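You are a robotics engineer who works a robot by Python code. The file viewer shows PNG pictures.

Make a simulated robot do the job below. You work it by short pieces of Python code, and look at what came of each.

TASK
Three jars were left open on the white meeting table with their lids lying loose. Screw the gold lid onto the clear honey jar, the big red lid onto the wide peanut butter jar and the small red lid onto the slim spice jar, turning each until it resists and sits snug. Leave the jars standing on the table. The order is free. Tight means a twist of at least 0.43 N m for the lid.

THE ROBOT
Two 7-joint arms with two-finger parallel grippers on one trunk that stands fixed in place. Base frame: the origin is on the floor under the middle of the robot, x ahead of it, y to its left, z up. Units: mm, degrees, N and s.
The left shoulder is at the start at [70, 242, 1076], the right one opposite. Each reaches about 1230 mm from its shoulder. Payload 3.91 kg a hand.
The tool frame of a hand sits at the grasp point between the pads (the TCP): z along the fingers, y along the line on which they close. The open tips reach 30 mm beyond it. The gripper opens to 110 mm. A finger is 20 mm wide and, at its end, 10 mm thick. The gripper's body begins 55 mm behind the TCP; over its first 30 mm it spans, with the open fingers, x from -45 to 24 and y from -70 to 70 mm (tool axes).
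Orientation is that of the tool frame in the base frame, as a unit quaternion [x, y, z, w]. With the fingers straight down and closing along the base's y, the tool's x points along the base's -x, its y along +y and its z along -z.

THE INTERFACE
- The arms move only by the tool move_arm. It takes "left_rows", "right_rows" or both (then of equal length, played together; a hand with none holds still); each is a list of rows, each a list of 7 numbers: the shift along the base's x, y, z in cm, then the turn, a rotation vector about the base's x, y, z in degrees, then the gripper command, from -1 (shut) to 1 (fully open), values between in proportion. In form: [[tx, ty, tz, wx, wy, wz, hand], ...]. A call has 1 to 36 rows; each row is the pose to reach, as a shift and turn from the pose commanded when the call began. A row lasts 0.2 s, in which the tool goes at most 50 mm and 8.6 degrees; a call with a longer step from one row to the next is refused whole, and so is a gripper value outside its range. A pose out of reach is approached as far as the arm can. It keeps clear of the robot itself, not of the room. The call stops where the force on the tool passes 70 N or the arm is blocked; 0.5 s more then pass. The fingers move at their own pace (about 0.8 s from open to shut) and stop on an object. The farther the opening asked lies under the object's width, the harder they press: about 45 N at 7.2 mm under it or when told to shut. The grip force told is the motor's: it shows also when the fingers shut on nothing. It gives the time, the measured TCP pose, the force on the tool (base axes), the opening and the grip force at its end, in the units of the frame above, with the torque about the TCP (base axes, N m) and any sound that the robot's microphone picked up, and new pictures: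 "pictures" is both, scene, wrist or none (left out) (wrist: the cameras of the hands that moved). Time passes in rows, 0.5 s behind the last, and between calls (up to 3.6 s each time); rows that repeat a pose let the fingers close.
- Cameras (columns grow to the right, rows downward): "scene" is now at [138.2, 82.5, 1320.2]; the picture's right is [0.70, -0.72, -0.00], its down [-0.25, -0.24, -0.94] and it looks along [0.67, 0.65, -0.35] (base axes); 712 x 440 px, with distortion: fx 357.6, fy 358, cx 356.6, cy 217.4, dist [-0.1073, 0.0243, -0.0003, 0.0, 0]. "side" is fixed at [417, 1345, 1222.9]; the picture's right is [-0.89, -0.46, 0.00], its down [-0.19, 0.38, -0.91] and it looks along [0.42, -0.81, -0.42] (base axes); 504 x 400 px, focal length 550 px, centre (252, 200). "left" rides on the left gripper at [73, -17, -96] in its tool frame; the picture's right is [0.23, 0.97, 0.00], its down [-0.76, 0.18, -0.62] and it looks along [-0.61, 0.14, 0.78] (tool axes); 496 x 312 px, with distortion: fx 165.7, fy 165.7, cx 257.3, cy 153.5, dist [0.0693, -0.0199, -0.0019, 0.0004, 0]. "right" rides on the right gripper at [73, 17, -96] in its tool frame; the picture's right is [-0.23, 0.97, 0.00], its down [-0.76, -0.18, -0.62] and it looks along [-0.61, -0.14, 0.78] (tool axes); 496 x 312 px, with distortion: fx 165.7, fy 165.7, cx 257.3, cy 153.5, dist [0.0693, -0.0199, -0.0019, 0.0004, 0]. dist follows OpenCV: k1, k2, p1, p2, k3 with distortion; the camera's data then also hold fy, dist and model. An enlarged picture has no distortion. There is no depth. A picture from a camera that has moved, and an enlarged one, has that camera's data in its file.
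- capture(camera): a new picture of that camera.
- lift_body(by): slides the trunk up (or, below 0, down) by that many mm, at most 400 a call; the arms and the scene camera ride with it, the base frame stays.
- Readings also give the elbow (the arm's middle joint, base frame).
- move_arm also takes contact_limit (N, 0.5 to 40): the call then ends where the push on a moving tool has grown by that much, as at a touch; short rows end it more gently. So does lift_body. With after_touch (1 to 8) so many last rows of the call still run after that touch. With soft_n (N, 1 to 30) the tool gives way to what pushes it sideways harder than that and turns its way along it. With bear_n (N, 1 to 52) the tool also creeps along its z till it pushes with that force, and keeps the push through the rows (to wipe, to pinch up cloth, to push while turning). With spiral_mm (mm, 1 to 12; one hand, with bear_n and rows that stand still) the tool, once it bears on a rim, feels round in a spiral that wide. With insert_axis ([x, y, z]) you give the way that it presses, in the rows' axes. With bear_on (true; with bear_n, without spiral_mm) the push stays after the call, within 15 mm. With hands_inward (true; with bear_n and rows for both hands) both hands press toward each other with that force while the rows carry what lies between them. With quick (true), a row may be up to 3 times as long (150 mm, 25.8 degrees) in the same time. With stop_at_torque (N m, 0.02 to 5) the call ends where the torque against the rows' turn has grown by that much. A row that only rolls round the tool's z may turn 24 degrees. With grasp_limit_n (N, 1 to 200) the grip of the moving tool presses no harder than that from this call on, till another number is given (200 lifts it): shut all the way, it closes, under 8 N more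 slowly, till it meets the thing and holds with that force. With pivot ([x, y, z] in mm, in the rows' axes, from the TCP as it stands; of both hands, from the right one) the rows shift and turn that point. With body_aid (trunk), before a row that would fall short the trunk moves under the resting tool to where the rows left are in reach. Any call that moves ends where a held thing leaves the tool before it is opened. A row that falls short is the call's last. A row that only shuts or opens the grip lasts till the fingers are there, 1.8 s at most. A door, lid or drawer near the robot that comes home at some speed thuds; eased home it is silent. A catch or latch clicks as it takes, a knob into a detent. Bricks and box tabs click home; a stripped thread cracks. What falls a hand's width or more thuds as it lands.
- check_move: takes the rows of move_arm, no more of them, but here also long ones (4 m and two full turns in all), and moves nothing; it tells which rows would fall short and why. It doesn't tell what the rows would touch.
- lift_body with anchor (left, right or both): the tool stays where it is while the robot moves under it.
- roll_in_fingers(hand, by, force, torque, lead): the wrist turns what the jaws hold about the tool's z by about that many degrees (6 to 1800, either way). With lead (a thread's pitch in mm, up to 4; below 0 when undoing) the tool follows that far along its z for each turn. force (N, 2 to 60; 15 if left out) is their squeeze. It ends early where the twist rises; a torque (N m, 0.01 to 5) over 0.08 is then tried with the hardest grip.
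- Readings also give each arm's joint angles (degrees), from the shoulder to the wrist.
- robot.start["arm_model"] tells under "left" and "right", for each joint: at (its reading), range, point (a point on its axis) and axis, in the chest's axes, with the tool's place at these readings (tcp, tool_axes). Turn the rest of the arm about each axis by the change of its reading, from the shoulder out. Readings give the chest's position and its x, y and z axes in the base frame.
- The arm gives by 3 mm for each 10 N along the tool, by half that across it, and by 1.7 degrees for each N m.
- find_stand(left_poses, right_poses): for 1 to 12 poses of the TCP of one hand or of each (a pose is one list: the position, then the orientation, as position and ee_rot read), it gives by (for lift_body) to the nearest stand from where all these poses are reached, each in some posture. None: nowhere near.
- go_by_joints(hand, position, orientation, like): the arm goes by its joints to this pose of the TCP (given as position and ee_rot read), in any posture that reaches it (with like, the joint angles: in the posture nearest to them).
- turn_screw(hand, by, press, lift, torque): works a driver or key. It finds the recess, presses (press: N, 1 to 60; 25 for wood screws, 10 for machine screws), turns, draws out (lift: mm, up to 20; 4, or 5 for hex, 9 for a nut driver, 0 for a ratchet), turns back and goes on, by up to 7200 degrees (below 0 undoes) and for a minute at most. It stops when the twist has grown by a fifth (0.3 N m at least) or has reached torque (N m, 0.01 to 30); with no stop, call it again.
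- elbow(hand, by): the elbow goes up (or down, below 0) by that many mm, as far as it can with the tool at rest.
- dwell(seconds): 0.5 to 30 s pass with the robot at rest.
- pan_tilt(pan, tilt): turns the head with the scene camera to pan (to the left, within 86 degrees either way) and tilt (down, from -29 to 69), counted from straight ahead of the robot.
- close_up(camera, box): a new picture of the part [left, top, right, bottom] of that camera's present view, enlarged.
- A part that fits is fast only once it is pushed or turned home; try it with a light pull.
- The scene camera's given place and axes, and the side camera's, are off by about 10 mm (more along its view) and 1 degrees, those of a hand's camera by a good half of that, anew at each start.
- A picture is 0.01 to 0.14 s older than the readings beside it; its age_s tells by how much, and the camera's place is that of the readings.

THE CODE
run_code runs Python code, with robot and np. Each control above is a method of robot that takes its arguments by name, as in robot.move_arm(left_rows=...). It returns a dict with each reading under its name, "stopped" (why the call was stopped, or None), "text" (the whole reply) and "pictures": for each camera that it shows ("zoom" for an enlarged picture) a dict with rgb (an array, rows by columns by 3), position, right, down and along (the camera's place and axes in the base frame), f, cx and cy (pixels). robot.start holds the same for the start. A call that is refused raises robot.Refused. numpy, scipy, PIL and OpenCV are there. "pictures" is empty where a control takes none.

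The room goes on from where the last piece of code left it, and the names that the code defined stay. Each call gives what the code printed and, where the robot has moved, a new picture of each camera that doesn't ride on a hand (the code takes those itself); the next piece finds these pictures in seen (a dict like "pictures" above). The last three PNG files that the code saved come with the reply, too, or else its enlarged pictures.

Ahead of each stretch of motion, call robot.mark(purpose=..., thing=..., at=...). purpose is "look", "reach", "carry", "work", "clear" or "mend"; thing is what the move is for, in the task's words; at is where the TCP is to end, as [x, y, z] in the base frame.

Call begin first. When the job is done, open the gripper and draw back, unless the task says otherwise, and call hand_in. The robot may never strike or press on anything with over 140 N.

Request:
begin()

```text
The code runs in /workdir/runs/start0.
time: 0.0
left_position: [538.8, 704.4, 1080.6]
left_ee_rot: [-0.001, 1.0, 0.001, -0.001]
left_wrist_force: [0.0, 0.1, -0.5]
left_wrist_torque: [0.01, -0.04, 0.04]
left_width: 110.0
left_finger_force: 0.1
left_joint angles: [-17.7, 85.5, 44.5, 107.4, 93.6, -116.5, 15.8]
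left_elbow: [86.8, 781.4, 1054.2]
right_position: [899.3, 180.9, 1013.5]
right_ee_rot: [0.0, 1.0, 0.0, -0.001]
right_wrist_force: [-1.2, -1.4, -0.1]
right_wrist_torque: [-0.01, 0.04, -0.02]
right_width: 110.4
right_finger_force: 0.1
right_joint angles: [94.1, 2.7, -80.2, 62.2, -91.3, 100.3, -120.3]
right_elbow: [610.9, -229.8, 1120.4]
trunk travel left (down, up): [-521.0, 419.0]
chest position: [8.5, 5.9, 1075.4]
chest axes: [[1.0, 0.0003, -0.0086], [-0.0004, 1.0, -0.0057], [0.0086, 0.0057, 0.9999]]
head pan, tilt: [44.3, 20.1]
at 0 s; pictures: scene, side
```

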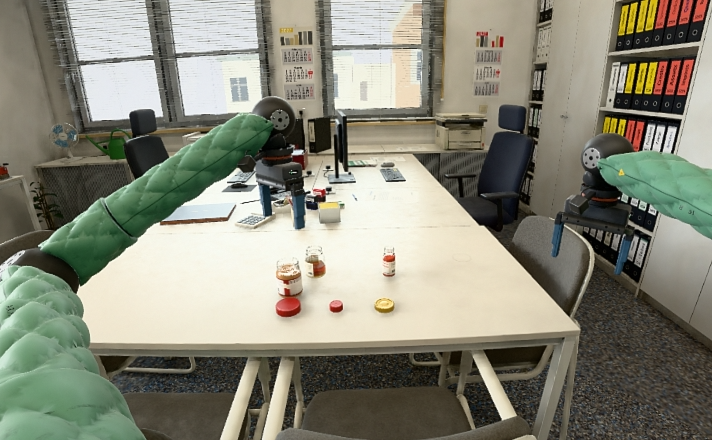

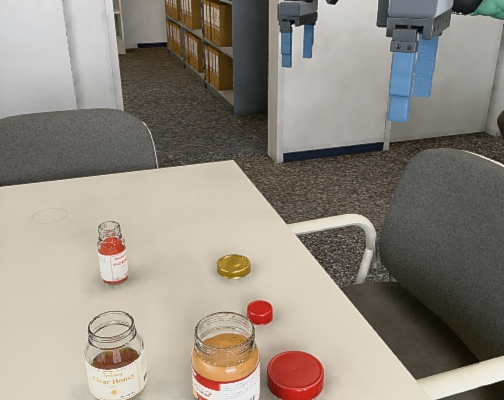

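```python
from PIL import Image
import json
print(robot.start.keys())
print(robot.start['arm_model'])
for k,v in robot.start['pictures'].items():
    print(k,{a:b for a,b in v.items() if a!='rgb'})
z1=robot.close_up(camera='scene',box=[260,230,410,330])
z2=robot.close_up(camera='side',box=[60,200,340,400])
for z in (z1,z2):
    print(z['text']); print({a:b for a,b in z['pictures']['zoom'].items() if a!='rgb'}, z['pictures']['zoom']['rgb'].shape)
```

```text
dict_keys(['stopped', 'text', 'time', 'left_position', 'left_ee_rot', 'left_wrist_force', 'left_wrist_torque', 'left_width', 'left_finger_force', 'left_joint angles', 'left_elbow', 'right_position', 'right_ee_rot', 'right_wrist_force', 'right_wrist_torque', 'right_width', 'right_finger_force', 'right_joint angles', 'right_elbow', 'trunk travel left (down, up)', 'chest position', 'chest axes', 'head pan, tilt', 'pictures', 'arm_model'])
{'left': {'at': [-17.7, 85.53, 44.54, 107.35, 93.56, -116.46, 15.76], 'range': [[-66.0, 170.0], [-23.0, 147.0], [-147.0, 147.0], [2.0, 144.0], [-164.0, 164.0], [-115.0, 115.0], [-172.0, 172.0]], 'point': [[60.7, 149.7, 2.1], [60.7, 236.3, 2.6], [56.9, 398.2, -8.5], [81.1, 777.6, -17.6], [226.6, 774.0, 58.1], [516.6, 689.9, 213.2], [517.5, 690.5, 158.2]], 'axis': [[0.0, -1.0, -0.0057], [0.9553, 0.0017, -0.2957], [0.0231, -0.9974, 0.0688], [0.4598, -0.0505, -0.8866], [-0.8542, 0.2478, -0.4571], [-0.2708, -0.9625, -0.0156], [-0.0168, -0.0115, 0.9998]], 'slides': [False, False, False, False, False, False, False], 'tcp': [519.8, 692.1, 23.3], 'tool_axes': [[-0.9999, -0.0005, -0.0168], [-0.0007, 0.9999, 0.0115], [0.0168, 0.0115, -0.9998]]}, 'right': {'at': [94.07, 2.71, -80.17, 62.25, -91.33, 100.3, -120.28], 'range': [[-66.0, 170.0], [-23.0, 147.0], [-147.0, 147.0], [2.0, 144.0], [-164.0, 164.0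], [-115.0, 115.0], [-172.0, 172.0]], 'point': [[60.7, -162.0, 0.4], [60.7, -248.7, -0.1], [222.3, -256.4, 12.7], [600.4, -237.9, 49.4], [711.3, -121.0, 80.2], [878.5, 166.8, 146.6], [879.4, 167.3, 91.6]], 'axis': [[0.0, -1.0, -0.0057], [0.0797, 0.0057, -0.9968], [0.9957, -0.0477, 0.0793], [-0.0865, -0.1761, 0.9806], [0.4927, 0.8479, 0.1957], [-0.8637, 0.504, -0.0093], [0.0167, 0.0101, -0.9998]], 'slides': [False, False, False, False, False, False, False], 'tcp': [881.7, 168.7, -43.3], 'tool_axes': [[-0.9999, -0.0002, -0.0167], [-0.0004, 0.9999, 0.0101], [0.0167, 0.0101, -0.9998]]}}
scene {'position': array([ 138.2,   82.5, 1320.2]), 'right': array([ 0.6986, -0.7155, -0.0019]), 'down': array([-0.2534, -0.2449, -0.9358]), 'along': array([ 0.6692,  0.6542, -0.3524]), 'f': 357.6, 'cx': 356.6, 'cy': 217.4, 'fy': 358.0, 'dist': array([-0.1073,  0.0243, -0.0003,  0.    ,  0.    ]), 'model': 'radial', 'age_s': 0.017}
right {'position': array([ 826.8,  198.6, 1109.7]), 'right': array([ 0.2248,  0.9744, -0.0023]), 'down': array([ 0.7627, -0.1745,  0.6228]), 'along': array([ 0.6065, -0.1418, -0.7823]), 'f': 165.7, 'cx': 257.3, 'cy': 153.5, 'fy': 165.7, 'dist': array([ 0.0693, -0.0199, -0.0019,  0.0004,  0.    ]), 'model': 'radial', 'age_s': 0.043}
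left {'position': array([ 465.4,  687.2, 1177.5]), 'right': array([-2.293e-01,  9.733e-01, -3.000e-04]), 'down': array([0.7613, 0.1795, 0.6231]), 'along': array([ 0.6065,  0.1426, -0.7821]), 'f': 165.7, 'cx': 257.3, 'cy': 153.5, 'fy': 165.7, 'dist': array([ 0.0693, -0.0199, -0.0019,  0.0004,  0.    ]), 'model': 'radial', 'age_s': 0.037}
side {'position': array([ 417. , 1345. , 1222.9]), 'right': array([-0.8887, -0.4585,  0.    ]), 'down': array([-0.1942,  0.3765, -0.9058]), 'along': array([ 0.4153, -0.805 , -0.4237]), 'f': 549.5, 'cx': 252.0, 'cy': 200.0, 'age_s': 0.114}
4.34 times; it has an f, cx and cy of its own
{'position': array([ 138.2,   82.5, 1320.2]), 'right': array([ 0.6986, -0.7155, -0.0019]), 'down': array([-0.2534, -0.2449, -0.9358]), 'along': array([ 0.6692,  0.6542, -0.3524]), 'f': 1552.0, 'cx': 452.0, 'cy': -54.9, 'age_s': 0.017} (443, 712, 3)
1.80 times; it has an f, cx and cy of its own
{'position': array([ 417. , 1345. , 1222.9]), 'right': array([-0.8887, -0.4585,  0.    ]), 'down': array([-0.1942,  0.3765, -0.9058]), 'along': array([ 0.4153, -0.805 , -0.4237]), 'f': 989.1, 'cx': 345.6, 'cy': 40.0, 'age_s': 0.114} (400, 504, 3)
at 0 s; pictures: 002_zoom.png, 003_zoom.png
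```

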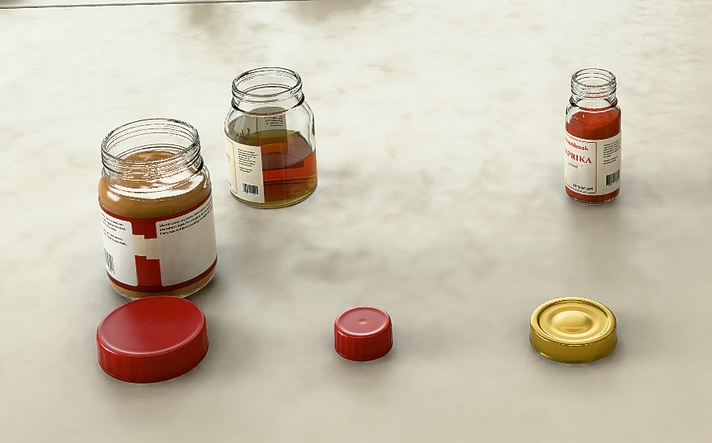

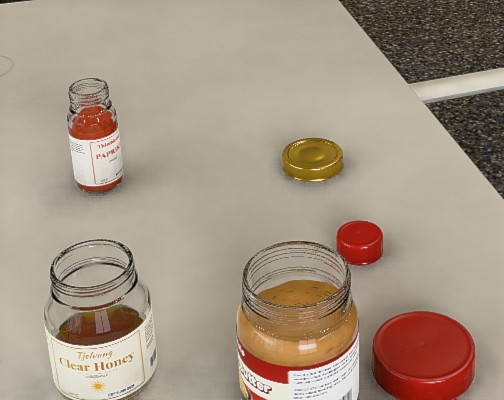

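```python
L=robot.capture(camera='left')['pictures']['left']
R=robot.capture(camera='right')['pictures']['right']
Image.fromarray(L['rgb']).resize((992,624),Image.LANCZOS).save('L.png')
Image.fromarray(R['rgb']).resize((992,624),Image.LANCZOS).save('R.png')
```

```text
at 0 s; pictures: L.png, R.png
```

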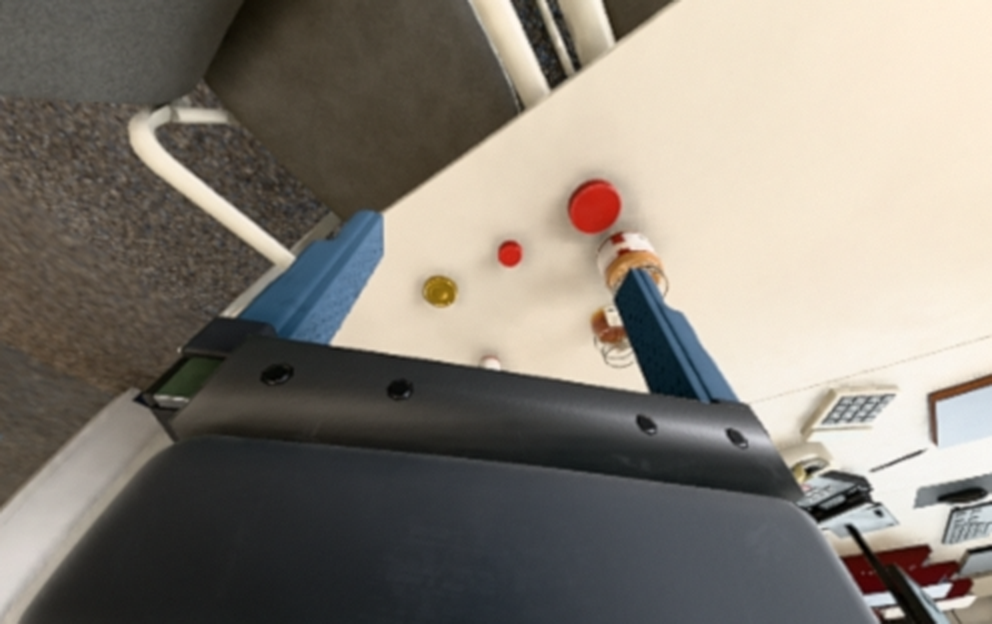

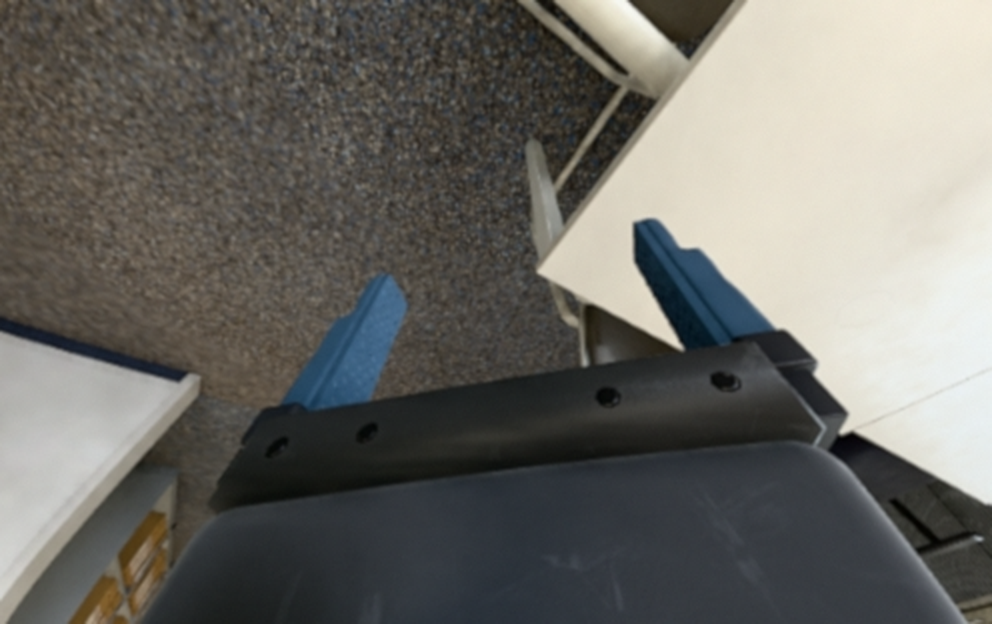

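```python
import cv2
def zoom(cam,box,name=None):
    z=robot.close_up(camera=cam,box=box)['pictures']['zoom']
    if name: Image.fromarray(z['rgb']).save(name+'.png')
    return z
def info(z): print({a:(np.round(b,4).tolist() if hasattr(b,'shape') else b) for a,b in z.items() if a!='rgb'}, z['rgb'].shape)
zL=zoom('left',[200,80,360,190],'zL'); info(zL)
zS1=zoom('scene',[265,240,355,320],'zS1'); info(zS1)
zS2=zoom('scene',[320,240,410,320],'zS2'); info(zS2)
```

```text
{'position': [465.4, 687.2, 1177.5], 'right': [-0.2293, 0.9733, -0.0003], 'down': [0.7613, 0.1795, 0.6231], 'along': [0.6065, 0.1426, -0.7821], 'f': 474.9, 'cx': 185.7, 'cy': 207.2, 'age_s': 0.037} (312, 496, 3)
{'position': [138.2, 82.5, 1320.2], 'right': [0.6986, -0.7155, -0.0019], 'down': [-0.2534, -0.2449, -0.9358], 'along': [0.6692, 0.6542, -0.3524], 'f': 1939.6, 'cx': 612.9, 'cy': -122.5, 'age_s': 0.017} (443, 712, 3)
{'position': [138.2, 82.5, 1320.2], 'right': [0.6986, -0.7155, -0.0019], 'down': [-0.2534, -0.2449, -0.9358], 'along': [0.6692, 0.6542, -0.3524], 'f': 1952.7, 'cx': 309.5, 'cy': -123.3, 'age_s': 0.017} (443, 712, 3)
at 0 s; pictures: zL.png, zS1.png, zS2.png
```

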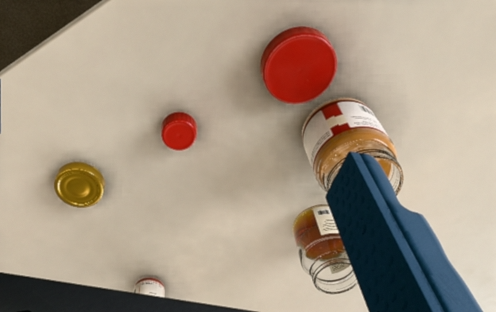

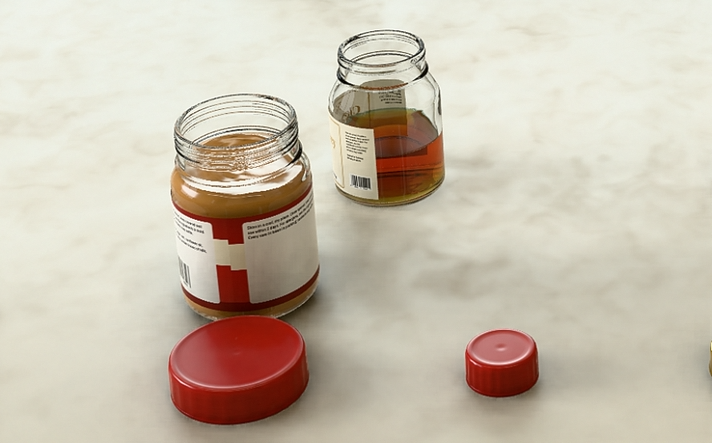

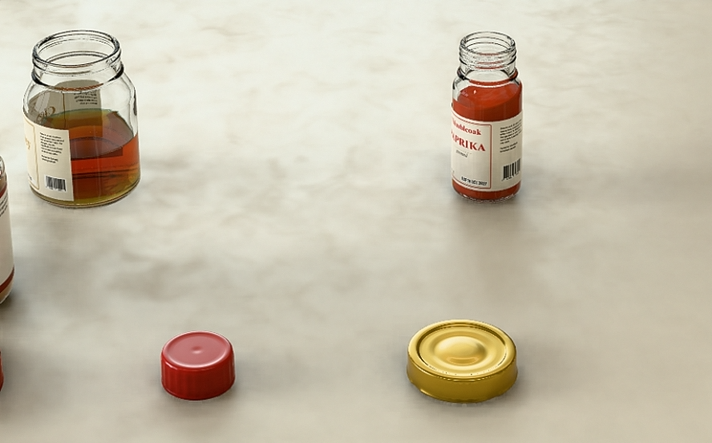

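```python
zD1=zoom('side',[70,300,170,400],'zD1'); info(zD1)
zD2=zoom('side',[180,290,330,400],'zD2'); info(zD2)
zD3=zoom('side',[80,210,270,300],'zD3'); info(zD3)
```

```text
{'position': [417.0, 1345.0, 1222.9], 'right': [-0.8887, -0.4585, 0.0], 'down': [-0.1942, 0.3765, -0.9058], 'along': [0.4153, -0.805, -0.4237], 'f': 2198.0, 'cx': 780.0, 'cy': -400.0, 'age_s': 0.114} (400, 504, 3)
{'position': [417.0, 1345.0, 1222.9], 'right': [-0.8887, -0.4585, 0.0], 'down': [-0.1942, 0.3765, -0.9058], 'along': [0.4153, -0.805, -0.4237], 'f': 1846.3, 'cx': 241.9, 'cy': -272.0, 'age_s': 0.114} (400, 504, 3)
{'position': [417.0, 1345.0, 1222.9], 'right': [-0.8887, -0.4585, 0.0], 'down': [-0.1942, 0.3765, -0.9058], 'along': [0.4153, -0.805, -0.4237], 'f': 1457.6, 'cx': 456.3, 'cy': 54.1, 'age_s': 0.114} (400, 504, 3)
at 0 s; pictures: zD1.png, zD2.png, zD3.png
```

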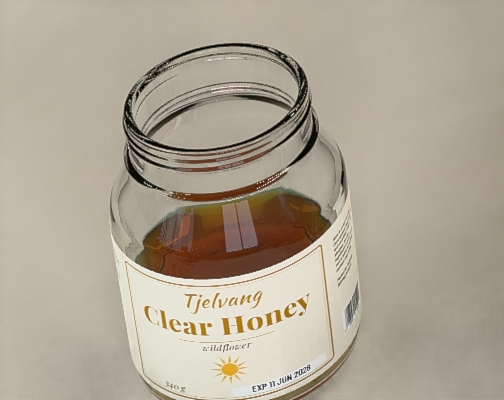

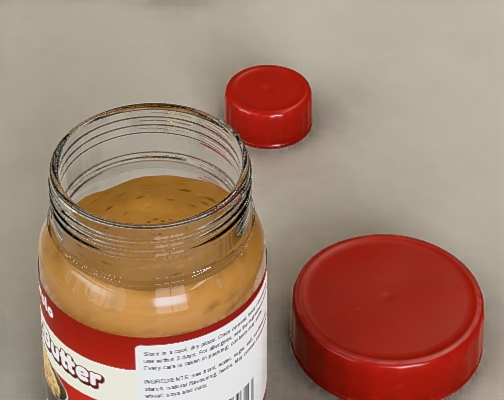

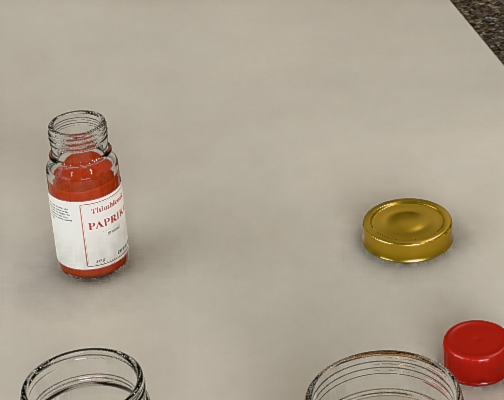

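```python
def ray(z,u,v):
    d=z['right']*(u-z['cx'])/z['f']+z['down']*(v-z['cy'])/z['f']+z['along']
    return np.array(z['position'],float), d/np.linalg.norm(d)
def tri(obs):
    A=np.zeros((3,3));b=np.zeros(3);rs=[]
    for z,u,v in obs:
        o,d=ray(z,u,v);M=np.eye(3)-np.outer(d,d);A+=M;b+=M@o;rs.append((o,M))
    p=np.linalg.solve(A,b)
    return p,[round(float(np.linalg.norm(M@(p-o))),1) for o,M in rs]
def proj(z,P):
    P=np.atleast_2d(P)-z['position']
    w=P@z['along']
    return np.stack([z['cx']+z['f']*(P@z['right'])/w, z['cy']+z['f']*(P@z['down'])/w],1)
def onz(z,u,v,h):
    o,d=ray(z,u,v);return o+d*(h-o[2])/d[2]
O={
'big':[(zS1,237.5,353),(zD2,389,299),(zL,299.5,68.5)],
'small':[(zS1,501.5,347),(zD2,267.5,87.5),(zL,178.5,134.5)],
'gold':[(zS2,462,347),(zD3,407.5,219),(zL,78,186)],
'pb':[(zS1,236,122),(zD2,150,166)],
'honey':[(zS1,380.5,48),(zD1,216,98)],
'spice':[(zS2,487.5,42),(zD3,77.5,123)],
}
for k,o in O.items():
    p,r=tri(o);print(k,p.round(1),r, tri(o[:2])[0].round(1))
```

```text
big [619.3 834.8 726.4] [3.3, 2.0, 3.5] [619.4 831.5 725.3]
small [719.3 736.4 727. ] [2.1, 1.2, 2.4] [719.5 734.3 726.8]
gold [817.6 637.9 724.6] [2.5, 0.2, 2.6] [818.7 637.1 725.2]
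pb [679.5 903.5 814.9] [1.4, 1.4] [679.5 903.5 814.9]
honey [815.2 943.5 801.3] [2.6, 2.6] [815.2 943.5 801.3]
spice [979.9 754.5 810. ] [0.6, 0.6] [979.9 754.5 810. ]
at 0 s; pictures: none, as the robot has not moved
```

```python
from scipy.spatial.transform import Rotation as Rot
def qdown(yaw): return (Rot.from_euler('z',yaw,degrees=True)*Rot.from_quat([0,1,0,0])).as_quat().tolist()
P={k:tri(o)[0] for k,o in O.items()}
for k,p in P.items():
    for dz in (15,60):
        r=robot.find_stand(left_poses=[[p[0],p[1],p[2]+dz]+qdown(45)])
        print(k,dz,r['text'])
S=robot.start['pictures']['scene']
def undist(z,u,v):
    K=np.array([[z['f'],0,z['cx']],[0,z.get('fy',z['f']),z['cy']],[0,0,1]])
    x,y=cv2.undistortPoints(np.array([[[u,v]]],float),K,z.get('dist',np.zeros(5)))[0,0]
    return z['cx']+z['f']*x,z['cy']+z['f']*y
for uv in [(579,331),(90,345),(330,343),(478,226)]:
    print(uv,onz(S,*undist(S,*uv),707).round())
print(onz(R,*undist(R,269,135.5),707).round())
zoom('side',[340,0,480,130],'g1');zoom('scene',[230,90,330,240],'g2');zoom('scene',[540,125,660,285],'g3');
```

```text
big 15 by: 0.0
big 60 by: 0.0
small 15 by: 0.0
small 60 by: 0.0
gold 15 by: -100.0
gold 60 by: 0.0
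pb 15 by: 0.0
pb 60 by: 0.0
honey 15 by: None
honey 60 by: None
spice 15 by: None
spice 60 by: None
(579, 331) [1097.  177.  707.]
(90, 345) [ 149. 1062.  707.]
(330, 343) [609. 638. 707.]
(478, 226) [1612.  739.  707.]
[1082.  173.  707.]
at 0 s; pictures: scene, side, g1.png, g2.png, g3.png
```

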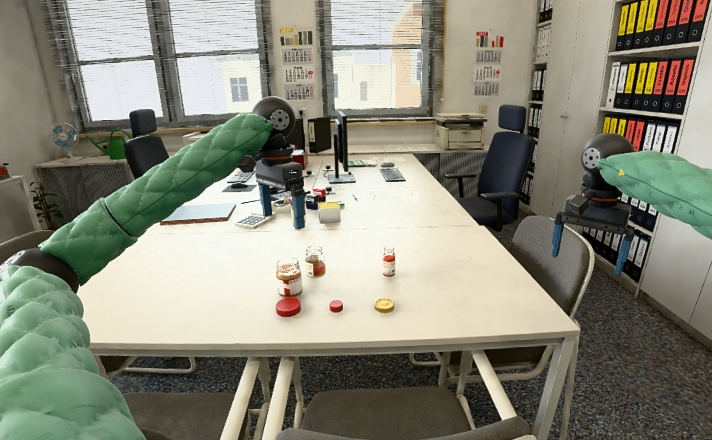

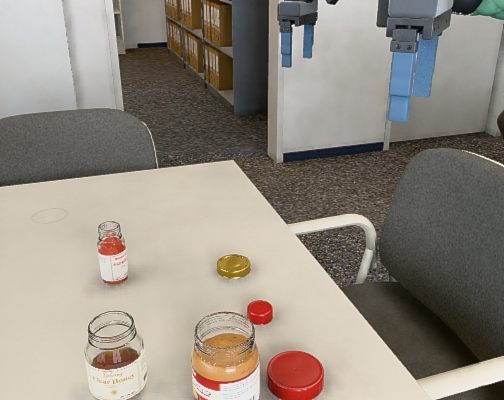

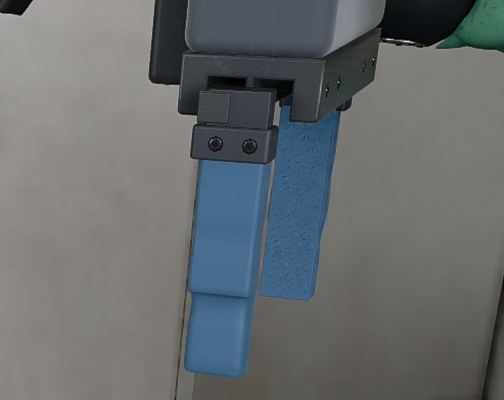

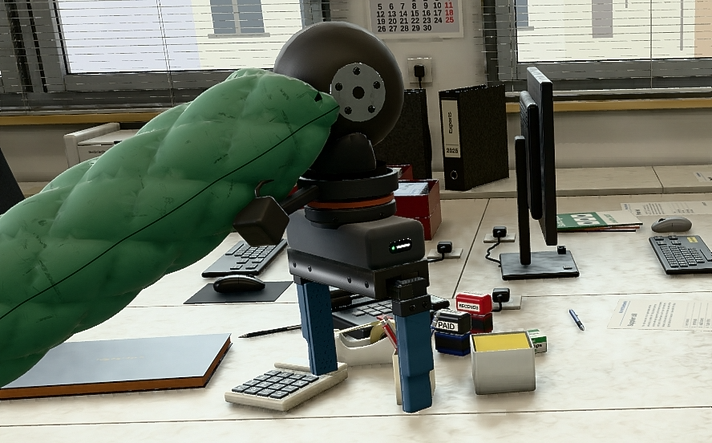

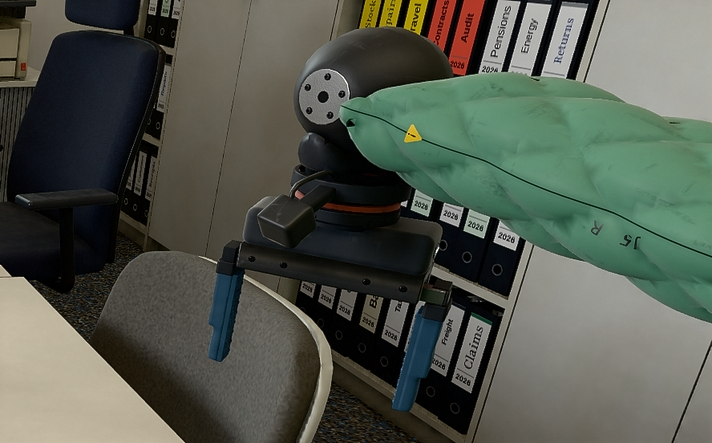

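```python
AM=robot.start['arm_model']
st=robot.start
def fk(side,q,s=None,pts=False):
    s=s or st
    m=AM[side];Rm=np.eye(3);t=np.zeros(3);out=[]
    for i in range(7):
        a=np.array(m['axis'][i]);a/=np.linalg.norm(a);p=np.array(m['point'][i])
        out.append(Rm@p+t)
        Ri=Rot.from_rotvec(a*np.radians(q[i]-m['at'][i])).as_matrix()
        t=Rm@(p-Ri@p)+t;Rm=Rm@Ri
    C=np.array(s['chest axes']).T;c=np.array(s['chest position'])
    tcp=C@(Rm@np.array(m['tcp'])+t)+c;Rt=C@Rm@np.array(m['tool_axes']).T
    if pts: return tcp,Rt,[C@o+c for o in out]
    return tcp,Rt
for sd in ('left','right'):
    q=list(st[sd+'_joint angles']);t,Rt,pp=fk(sd,q,pts=True);print(t.round(1),np.round(pp,0).tolist())
    for e in (2,10,15,20,25,30):
        q[3]=e;t,Rt,pp=fk(sd,q,pts=True);print(e,np.linalg.norm(pp[5]-pp[1]).round(1),end='; ')
    print()
def Rd(yaw): return Rot.from_quat(qdown(yaw))
def row(side,p,Rg,g=1,s=None):
    s=s or st
    return list((np.array(p)-np.array(s[side+'_position']))/10)+list((Rg*Rot.from_quat(s[side+'_ee_rot']).inv()).as_rotvec(degrees=True))+[g]
for k in ('big','pb','honey','spice','gold','small'):
    print(k,robot.check_move(left_rows=[row('left',P[k]+[0,0,20],Rd(45))])['text'])
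print(tri([(S,*undist(S,522,418)),(st['pictures']['side'],422,152)]))
print(tri([(S,*undist(S,510,415)),(st['pictures']['side'],355,219)]))
```

```text
[ 528.   697.9 1089.7] [[69.0, 156.0, 1076.0], [69.0, 242.0, 1076.0], [65.0, 404.0, 1064.0], [89.0, 783.0, 1052.0], [235.0, 780.0, 1127.0], [527.0, 697.0, 1280.0], [527.0, 697.0, 1225.0]]
2 1041.2; 10 1042.6; 15 1040.8; 20 1037.2; 25 1031.5; 30 1023.9; 
[ 890.   174.5 1023.7] [[69.0, -156.0, 1076.0], [69.0, -243.0, 1076.0], [231.0, -250.0, 1088.0], [609.0, -231.0, 1121.0], [721.0, -114.0, 1150.0], [888.0, 174.0, 1214.0], [889.0, 174.0, 1159.0]]
2 1041.2; 10 1042.5; 15 1040.8; 20 1037.2; 25 1031.5; 30 1023.9; 
big every row is in reach
pb every row is in reach
honey left hand would fall short: row 1 (row 1: joint 1 at its end (1 is at the shoulder); short by 26.0 mm and 2.0 degrees; another posture of the arm reaches the last pose; with body_aid the robot looks for a place from which the rows are in reach)
spice left hand would fall short: row 1 (row 1: joint 1, 2, 5 at its end (1 is at the shoulder); short by 63.0 mm and 5.0 degrees; another posture of the arm reaches the last pose; with body_aid the robot looks for a place from which the rows are in reach)
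gold every row is in reach
small every row is in reach
(array([609.71417581, 170.82773793, 814.11682001]), [5.9, 5.9])
(array([738.0906203 , 222.2188514 , 653.08168712]), [16.5, 16.5])
at 0 s; pictures: scene, side
```

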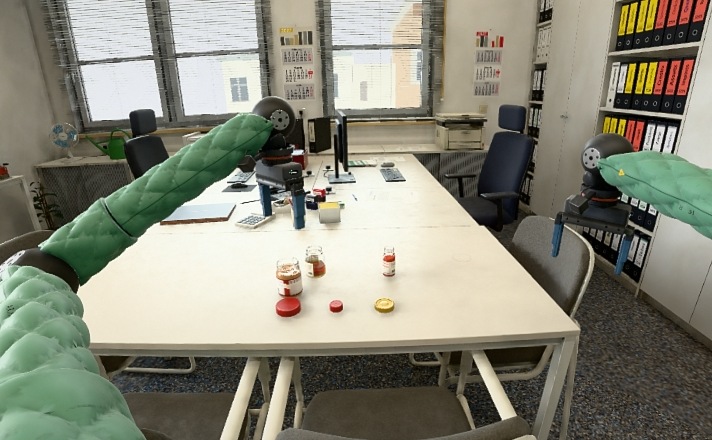

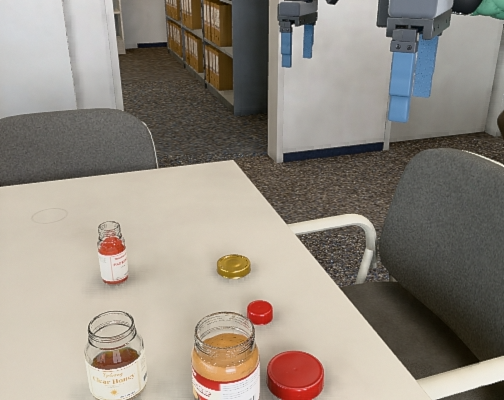

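```python
from PIL import ImageDraw
def toolR(s,side): return Rot.from_quat(s[side+'_ee_rot']).as_matrix()
def t2b(s,side,p): return np.atleast_2d(p)@toolR(s,side).T+np.array(s[side+'_position'])
def show(z,name,curves=(),sc=2,pts=()):
    im=Image.fromarray(z['rgb']);im=im.resize((int(im.width*sc),int(im.height*sc)),Image.LANCZOS);d=ImageDraw.Draw(im)
    for c in curves:
        uv=(proj(z,c)+0.0)*sc
        d.line([tuple(p) for p in uv],fill=(0,255,0),width=1)
    for p in pts:
        d.ellipse([p[0]*sc-1,p[1]*sc-1,p[0]*sc+1,p[1]*sc+1],fill=(255,0,255))
    im.save(name+'.png')
def fingers(s,side):
    w=s[side+'_width']/2;out=[]
    for sg in (1,-1):
        out.append(t2b(s,side,[[-10,sg*w,-20],[-10,sg*w,30],[10,sg*w,30],[10,sg*w,-20]]))
        out.append(t2b(s,side,[[10,sg*w,30],[10,sg*(w+10),30],[10,sg*(w+10),10]]))
    return out
fa=zoom('left',[120,90,215,150]);fb=zoom('left',[275,120,370,180])
show(fa,'a',fingers(st,'left'));show(fb,'b',fingers(st,'left'))
fc=zoom('side',[340,0,480,130]);show(fc,'c',fingers(st,'left'))
```

```text
at 0 s; pictures: a.png, b.png, c.png
```

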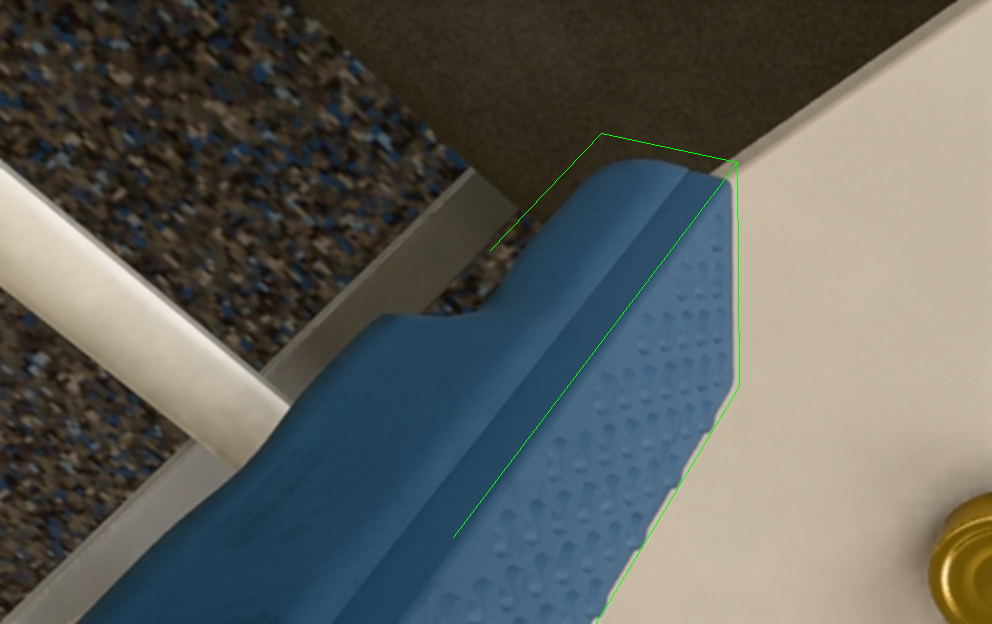

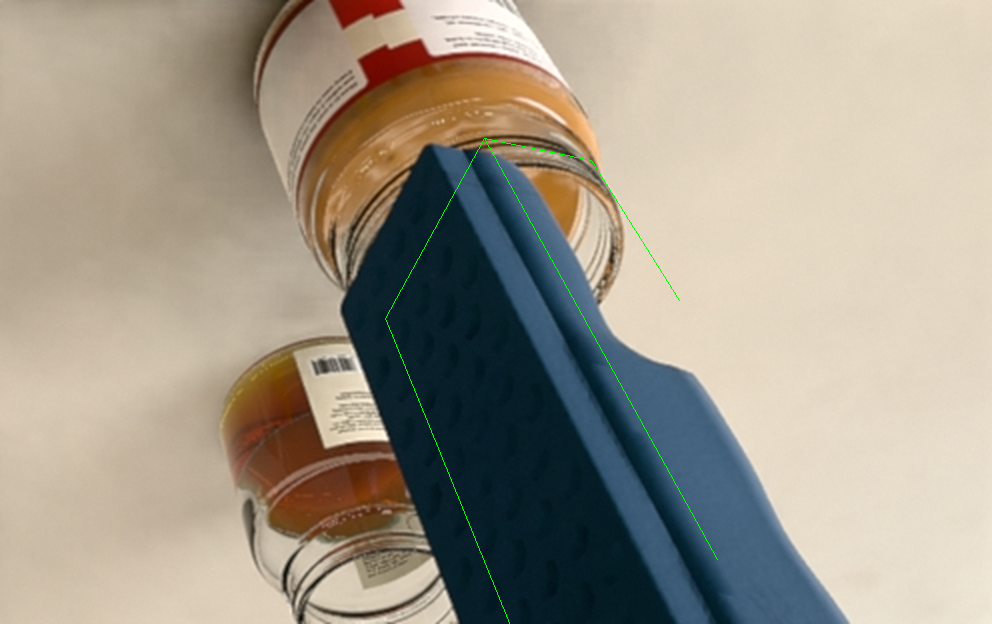

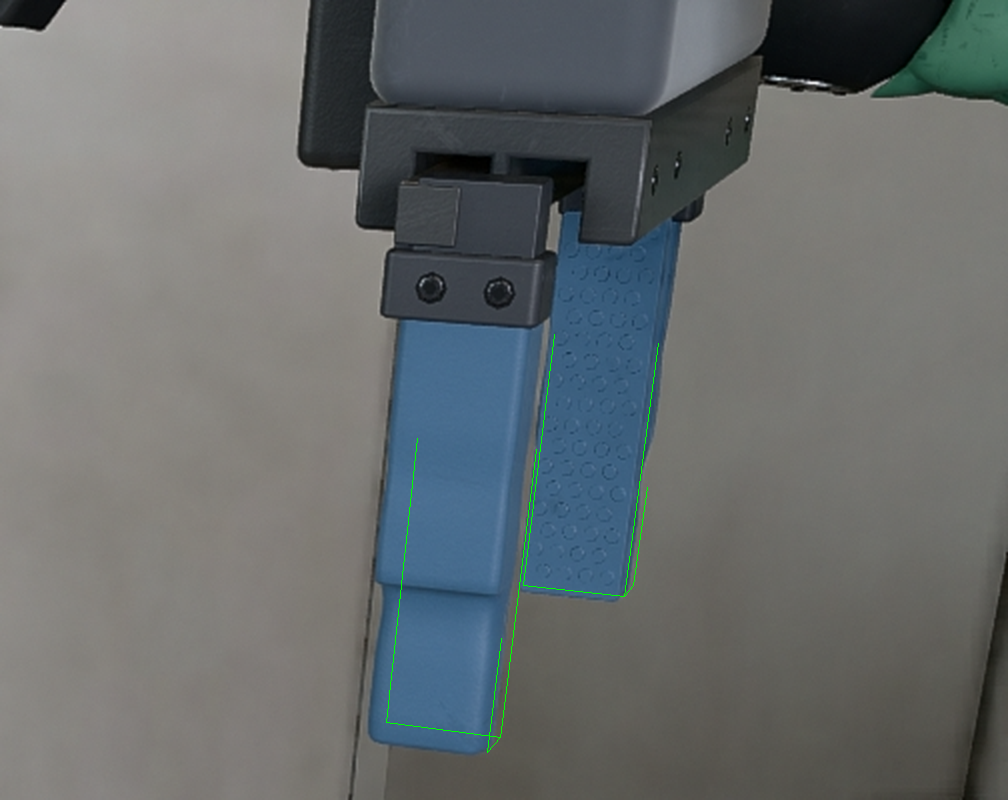

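```python
from scipy.interpolate import CubicSpline, PchipInterpolator
cur=dict(robot.start)
def pos(side,s=None): return np.array((s or cur)[side+'_position'],float)
def rot(side,s=None): return Rot.from_quat((s or cur)[side+'_ee_rot'])
def gw(w): return float(np.clip(w/55-1,-1,1))
G={'left':1.0,'right':1.0}
def path(side,pts,Rg=None,g=None,vmax=42,wmax=7.8,rv=None,gspan=(0,0.7),rspan=(0,1),n=None,hold=0):
    """smooth rows through way points, turning and setting the fingers on the way"""
    p0=pos(side);W=np.vstack([p0]+[np.array(p,float) for p in pts])
    if rv is None: rv=np.zeros(3) if Rg is None else (Rg*rot(side).inv()).as_rotvec(degrees=True)
    rv=np.array(rv,float)
    d=np.r_[0,np.cumsum(np.maximum(np.linalg.norm(np.diff(W,axis=0),axis=1),1e-3))];f=PchipInterpolator(d/d[-1],W)
    g0=G[side];g1=g0 if g is None else g
    for N in ([n] if n else range(2,80)):
        t=np.arange(1,N+1)/N;a=min(0.5,2.5/N)
        s=np.where(t<a,t*t/(2*a),np.where(t>1-a,1-a-(1-t)**2/(2*a),t-a/2))/(1-a)
        Pp=f(s);sr=np.clip((s-rspan[0])/(rspan[1]-rspan[0]),0,1)
        if np.linalg.norm(np.diff(np.vstack([p0,Pp]),axis=0),axis=1).max()<=vmax and np.diff(np.r_[0,sr]).max()*np.linalg.norm(rv)<=wmax: break
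    sg=np.clip((t-gspan[0])/(gspan[1]-gspan[0]),0,1)
    rows=[[*map(float,(Pp[i]-p0)/10),*map(float,rv*sr[i]),float(g0+(g1-g0)*sg[i])] for i in range(N)]
    return rows+[rows[-1]]*hold
def upd(r):
    global cur
    cur={**cur,**r};return r
def rep(side='left'):
    Rm=rot(side).as_matrix()
    print(side,'t',cur['time'],'p',pos(side),'yaw %.1f'%np.degrees(np.arctan2(-Rm[0,1],Rm[1,1])),'z',Rm[:,2].round(3),'w',cur[side+'_width'],'gf',cur[side+'_finger_force'],'F',cur[side+'_wrist_force'],'T',cur[side+'_wrist_torque'],'q',cur[side+'_joint angles'],'elb',cur[side+'_elbow'],'stop',cur['stopped'])
def go(**kw):
    r=robot.move_arm(**kw);upd(r)
    for sd in ('left','right'):
        if sd+'_rows' in kw: G[sd]=kw[sd+'_rows'][-1][6];rep(sd)
    return r
tg=[617,832,865]
rows=path('left',[[605,815,930],tg],Rd(49))
print(len(rows),robot.check_move(left_rows=rows)['text'])
robot.mark(purpose='reach',thing='big red lid',at=tg)
r=go(left_rows=rows,pictures='wrist');print(r['text'])
Image.fromarray(r['pictures']['left']['rgb']).resize((992,624),Image.LANCZOS).save('L.png')
```

```text
9 every row is in reach
left t 2.9 p [616.1 830.4 867.9] yaw 49.0 z [ 0.002  0.001 -1.   ] w 110.0 gf 0.0 F [-0.6, -1.1, 0.4] T [-0.02, 0.0, 0.04] q [-26.8, 90.0, 26.0, 89.6, 89.5, -88.7, 48.5] elb [107.3, 783.9, 1077.9] stop None
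time: 2.9
left_position: [616.1, 830.4, 867.9]
left_ee_rot: [-0.415, 0.91, 0.0, 0.001]
left_wrist_force: [-0.6, -1.1, 0.4]
left_wrist_torque: [-0.02, 0.0, 0.04]
left_width: 110.0
left_finger_force: 0.0
left_joint angles: [-26.8, 90.0, 26.0, 89.6, 89.5, -88.7, 48.5]
left_elbow: [107.3, 783.9, 1077.9]
right_position: [899.1, 180.7, 1013.9]
right_ee_rot: [0.0, 1.0, 0.0, -0.001]
right_wrist_force: [0.4, 0.7, -0.1]
right_wrist_torque: [0.02, 0.01, -0.01]
right_width: 110.4
right_finger_force: 0.2
right_joint angles: [94.1, 2.7, -80.2, 62.3, -91.3, 100.4, -120.2]
right_elbow: [610.9, -231.3, 1119.4]
left joints allow a turn about the tool's z of: [220.0, -120.0]
trunk travel left (down, up): [-521.0, 419.0]
chest position: [8.7, 6.3, 1075.4]
chest axes: [[1.0, -0.0001, -0.0089], [0.0001, 1.0, -0.0061], [0.0089, 0.0061, 0.9999]]
head pan, tilt: [44.3, 20.1]
at 3 s; pictures: scene, side, L.png
```

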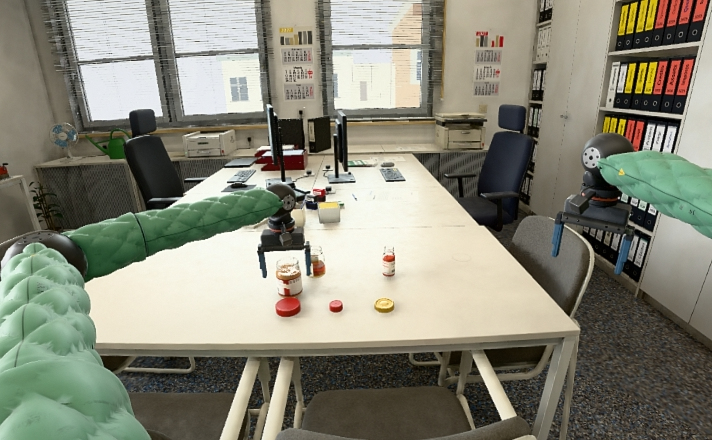

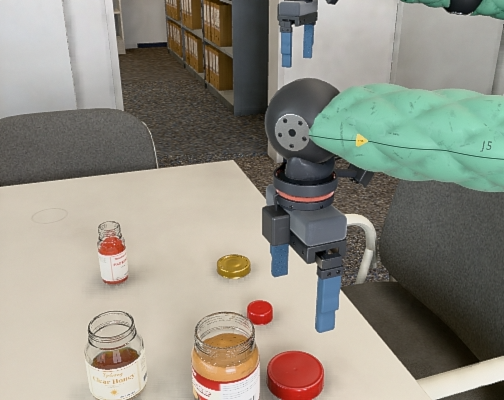

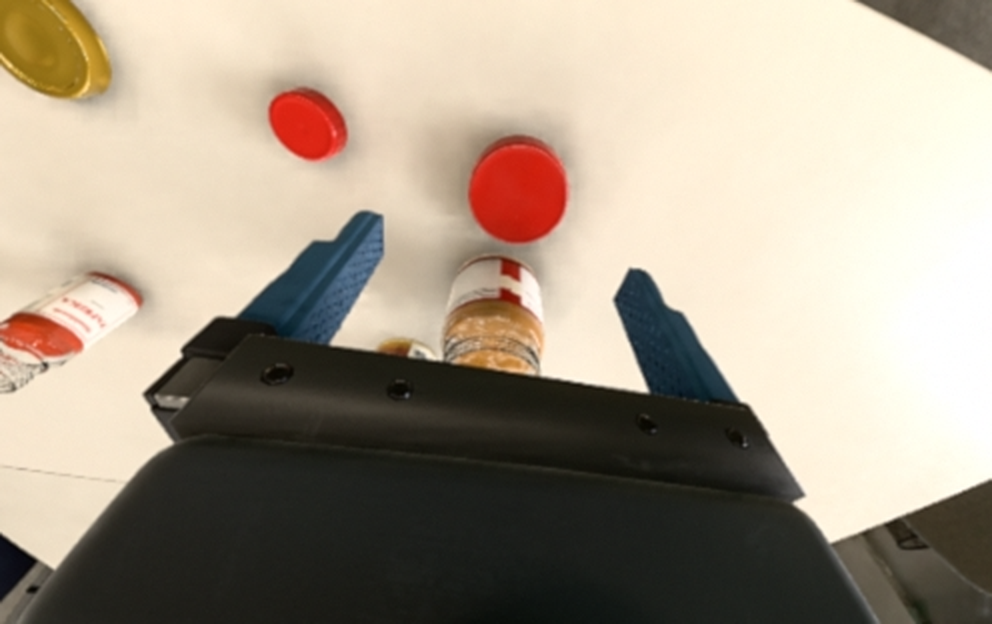

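```python
from scipy.optimize import least_squares
from scipy import ndimage as ni
def tag(z,cam): z['cam']=cam;return z
for z in (zL,fa,fb): tag(z,'left')
for z in (zS1,zS2): tag(z,'scene')
for z in (zD1,zD2,zD3,fc): tag(z,'side')
def zoom(cam,box,name=None):
    z=robot.close_up(camera=cam,box=[int(round(b)) for b in box])['pictures']['zoom'];z['cam']=cam
    if name: Image.fromarray(z['rgb']).save(name+'.png')
    return z
h1=zoom('left',[205,58,315,128]);h2=zoom('left',[112,36,196,88]);h3=zoom('left',[205,115,295,190])
info(h1);print(r['pictures']['left']['position'])
def seg(z,seed,kind='red'):
    im=z['rgb'].astype(np.float32)
    sc=(im[...,0]-im[...,1]) if kind=='red' else (im[...,0]+im[...,1])/2-im[...,2] if kind=='gold' else im[...,2]-im[...,0]
    den=im.sum(2)+30
    m0=sc/den>{'red':0.16,'gold':0.15,'blue':0.08}[kind]
    lab,_=ni.label(ni.binary_fill_holes(m0));m=lab==lab[int(seed[1]),int(seed[0])]
    inn=ni.binary_erosion(m,iterations=3,border_value=1);out=~ni.binary_dilation(m,iterations=3)
    ii=ni.distance_transform_edt(~inn,return_indices=True)[1];oo=ni.distance_transform_edt(~out,return_indices=True)[1]
    sm=cv2.GaussianBlur(sc,(0,0),1.0);a=sm[ii[0],ii[1]];b=sm[oo[0],oo[1]]
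    al=np.clip((sc-b)/np.maximum(a-b,8),0,1);al[inn]=1;al[out]=0
    big=cv2.resize(cv2.GaussianBlur(al.astype(np.float32),(0,0),0.8),None,fx=4,fy=4,interpolation=cv2.INTER_LINEAR)>0.5
    cs,_=cv2.findContours(big.astype(np.uint8),cv2.RETR_EXTERNAL,cv2.CHAIN_APPROX_NONE)
    return (max(cs,key=len)[:,0,:]+0.5)/4
SIL=[]
def addsil(obj,z,seed,kind='red',arc=(0,360),w=1,c=None):
    c=seg(z,seed,kind) if c is None else c
    a=np.radians(np.arange(arc[0],arc[1],15));n=np.c_[np.cos(a),np.sin(a)]
    d=c@n.T;k=d.argmax(0);H,W=z['rgb'].shape[:2]
    ok=(c[k,0]>2)&(c[k,0]<W-2)&(c[k,1]>2)&(c[k,1]<H-2)
    SIL.append(dict(obj=obj,z=z,n=n[ok],h=d.max(0)[ok],c=c,w=w))
addsil('big',zS1,(237,365));addsil('small',zS1,(501,380));addsil('gold',zS2,(462,390),'gold')
addsil('big',zD2,(389,299));addsil('small',zD2,(267,100),arc=(160,450));addsil('gold',zD3,(407,219),'gold')
addsil('big',zL,(299,68));addsil('small',zL,(178,134));addsil('gold',zL,(78,186),'gold')
addsil('big',h1,(248,156));addsil('small',h2,(248,156))
def mont(items,name,cols=4,sz=300):
    ims=[]
    for z,c,curves in items:
        lo=c.min(0)-12;hi=c.max(0)+12;m=(lo+hi)/2;h=(hi-lo).max()/2;k=sz/(2*h)
        im=Image.fromarray(z['rgb']).transform((sz,sz),Image.EXTENT,(m[0]-h,m[1]-h,m[0]+h,m[1]+h),Image.BICUBIC);d=ImageDraw.Draw(im)
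        for p in (c[::max(1,len(c)//80)]-m+h)*k: d.point(tuple(p),fill=(0,0,255))
        for cv in curves: d.line([tuple(p) for p in (cv-m+h)*k],fill=(0,255,0))
        ims.append(im)
    M=Image.new('RGB',(sz*min(cols,len(ims)),sz*((len(ims)+cols-1)//cols)))
    for i,im in enumerate(ims): M.paste(im,(sz*(i%cols),sz*(i//cols)))
    M.save(name+'.png')
mont([(s['z'],s['c'],[]) for s in SIL],'m')
e1=zoom('side',[255,235,355,340]);e2=zoom('scene',[245,235,325,290])
show(e1,'a',fingers(cur,'left'));show(e2,'b',fingers(cur,'left'))
```

```text
{'position': [581.1, 765.0, 964.8], 'right': [-0.8831, 0.4693, 0.0], 'down': [0.3662, 0.6891, 0.6254], 'along': [0.2935, 0.5523, -0.7803], 'f': 754.3, 'cx': 236.1, 'cy': 425.6, 'age_s': 0.027, 'cam': 'left'} (312, 496, 3)
[581.1 765.  964.8]
at 3 s; pictures: m.png, a.png, b.png
```

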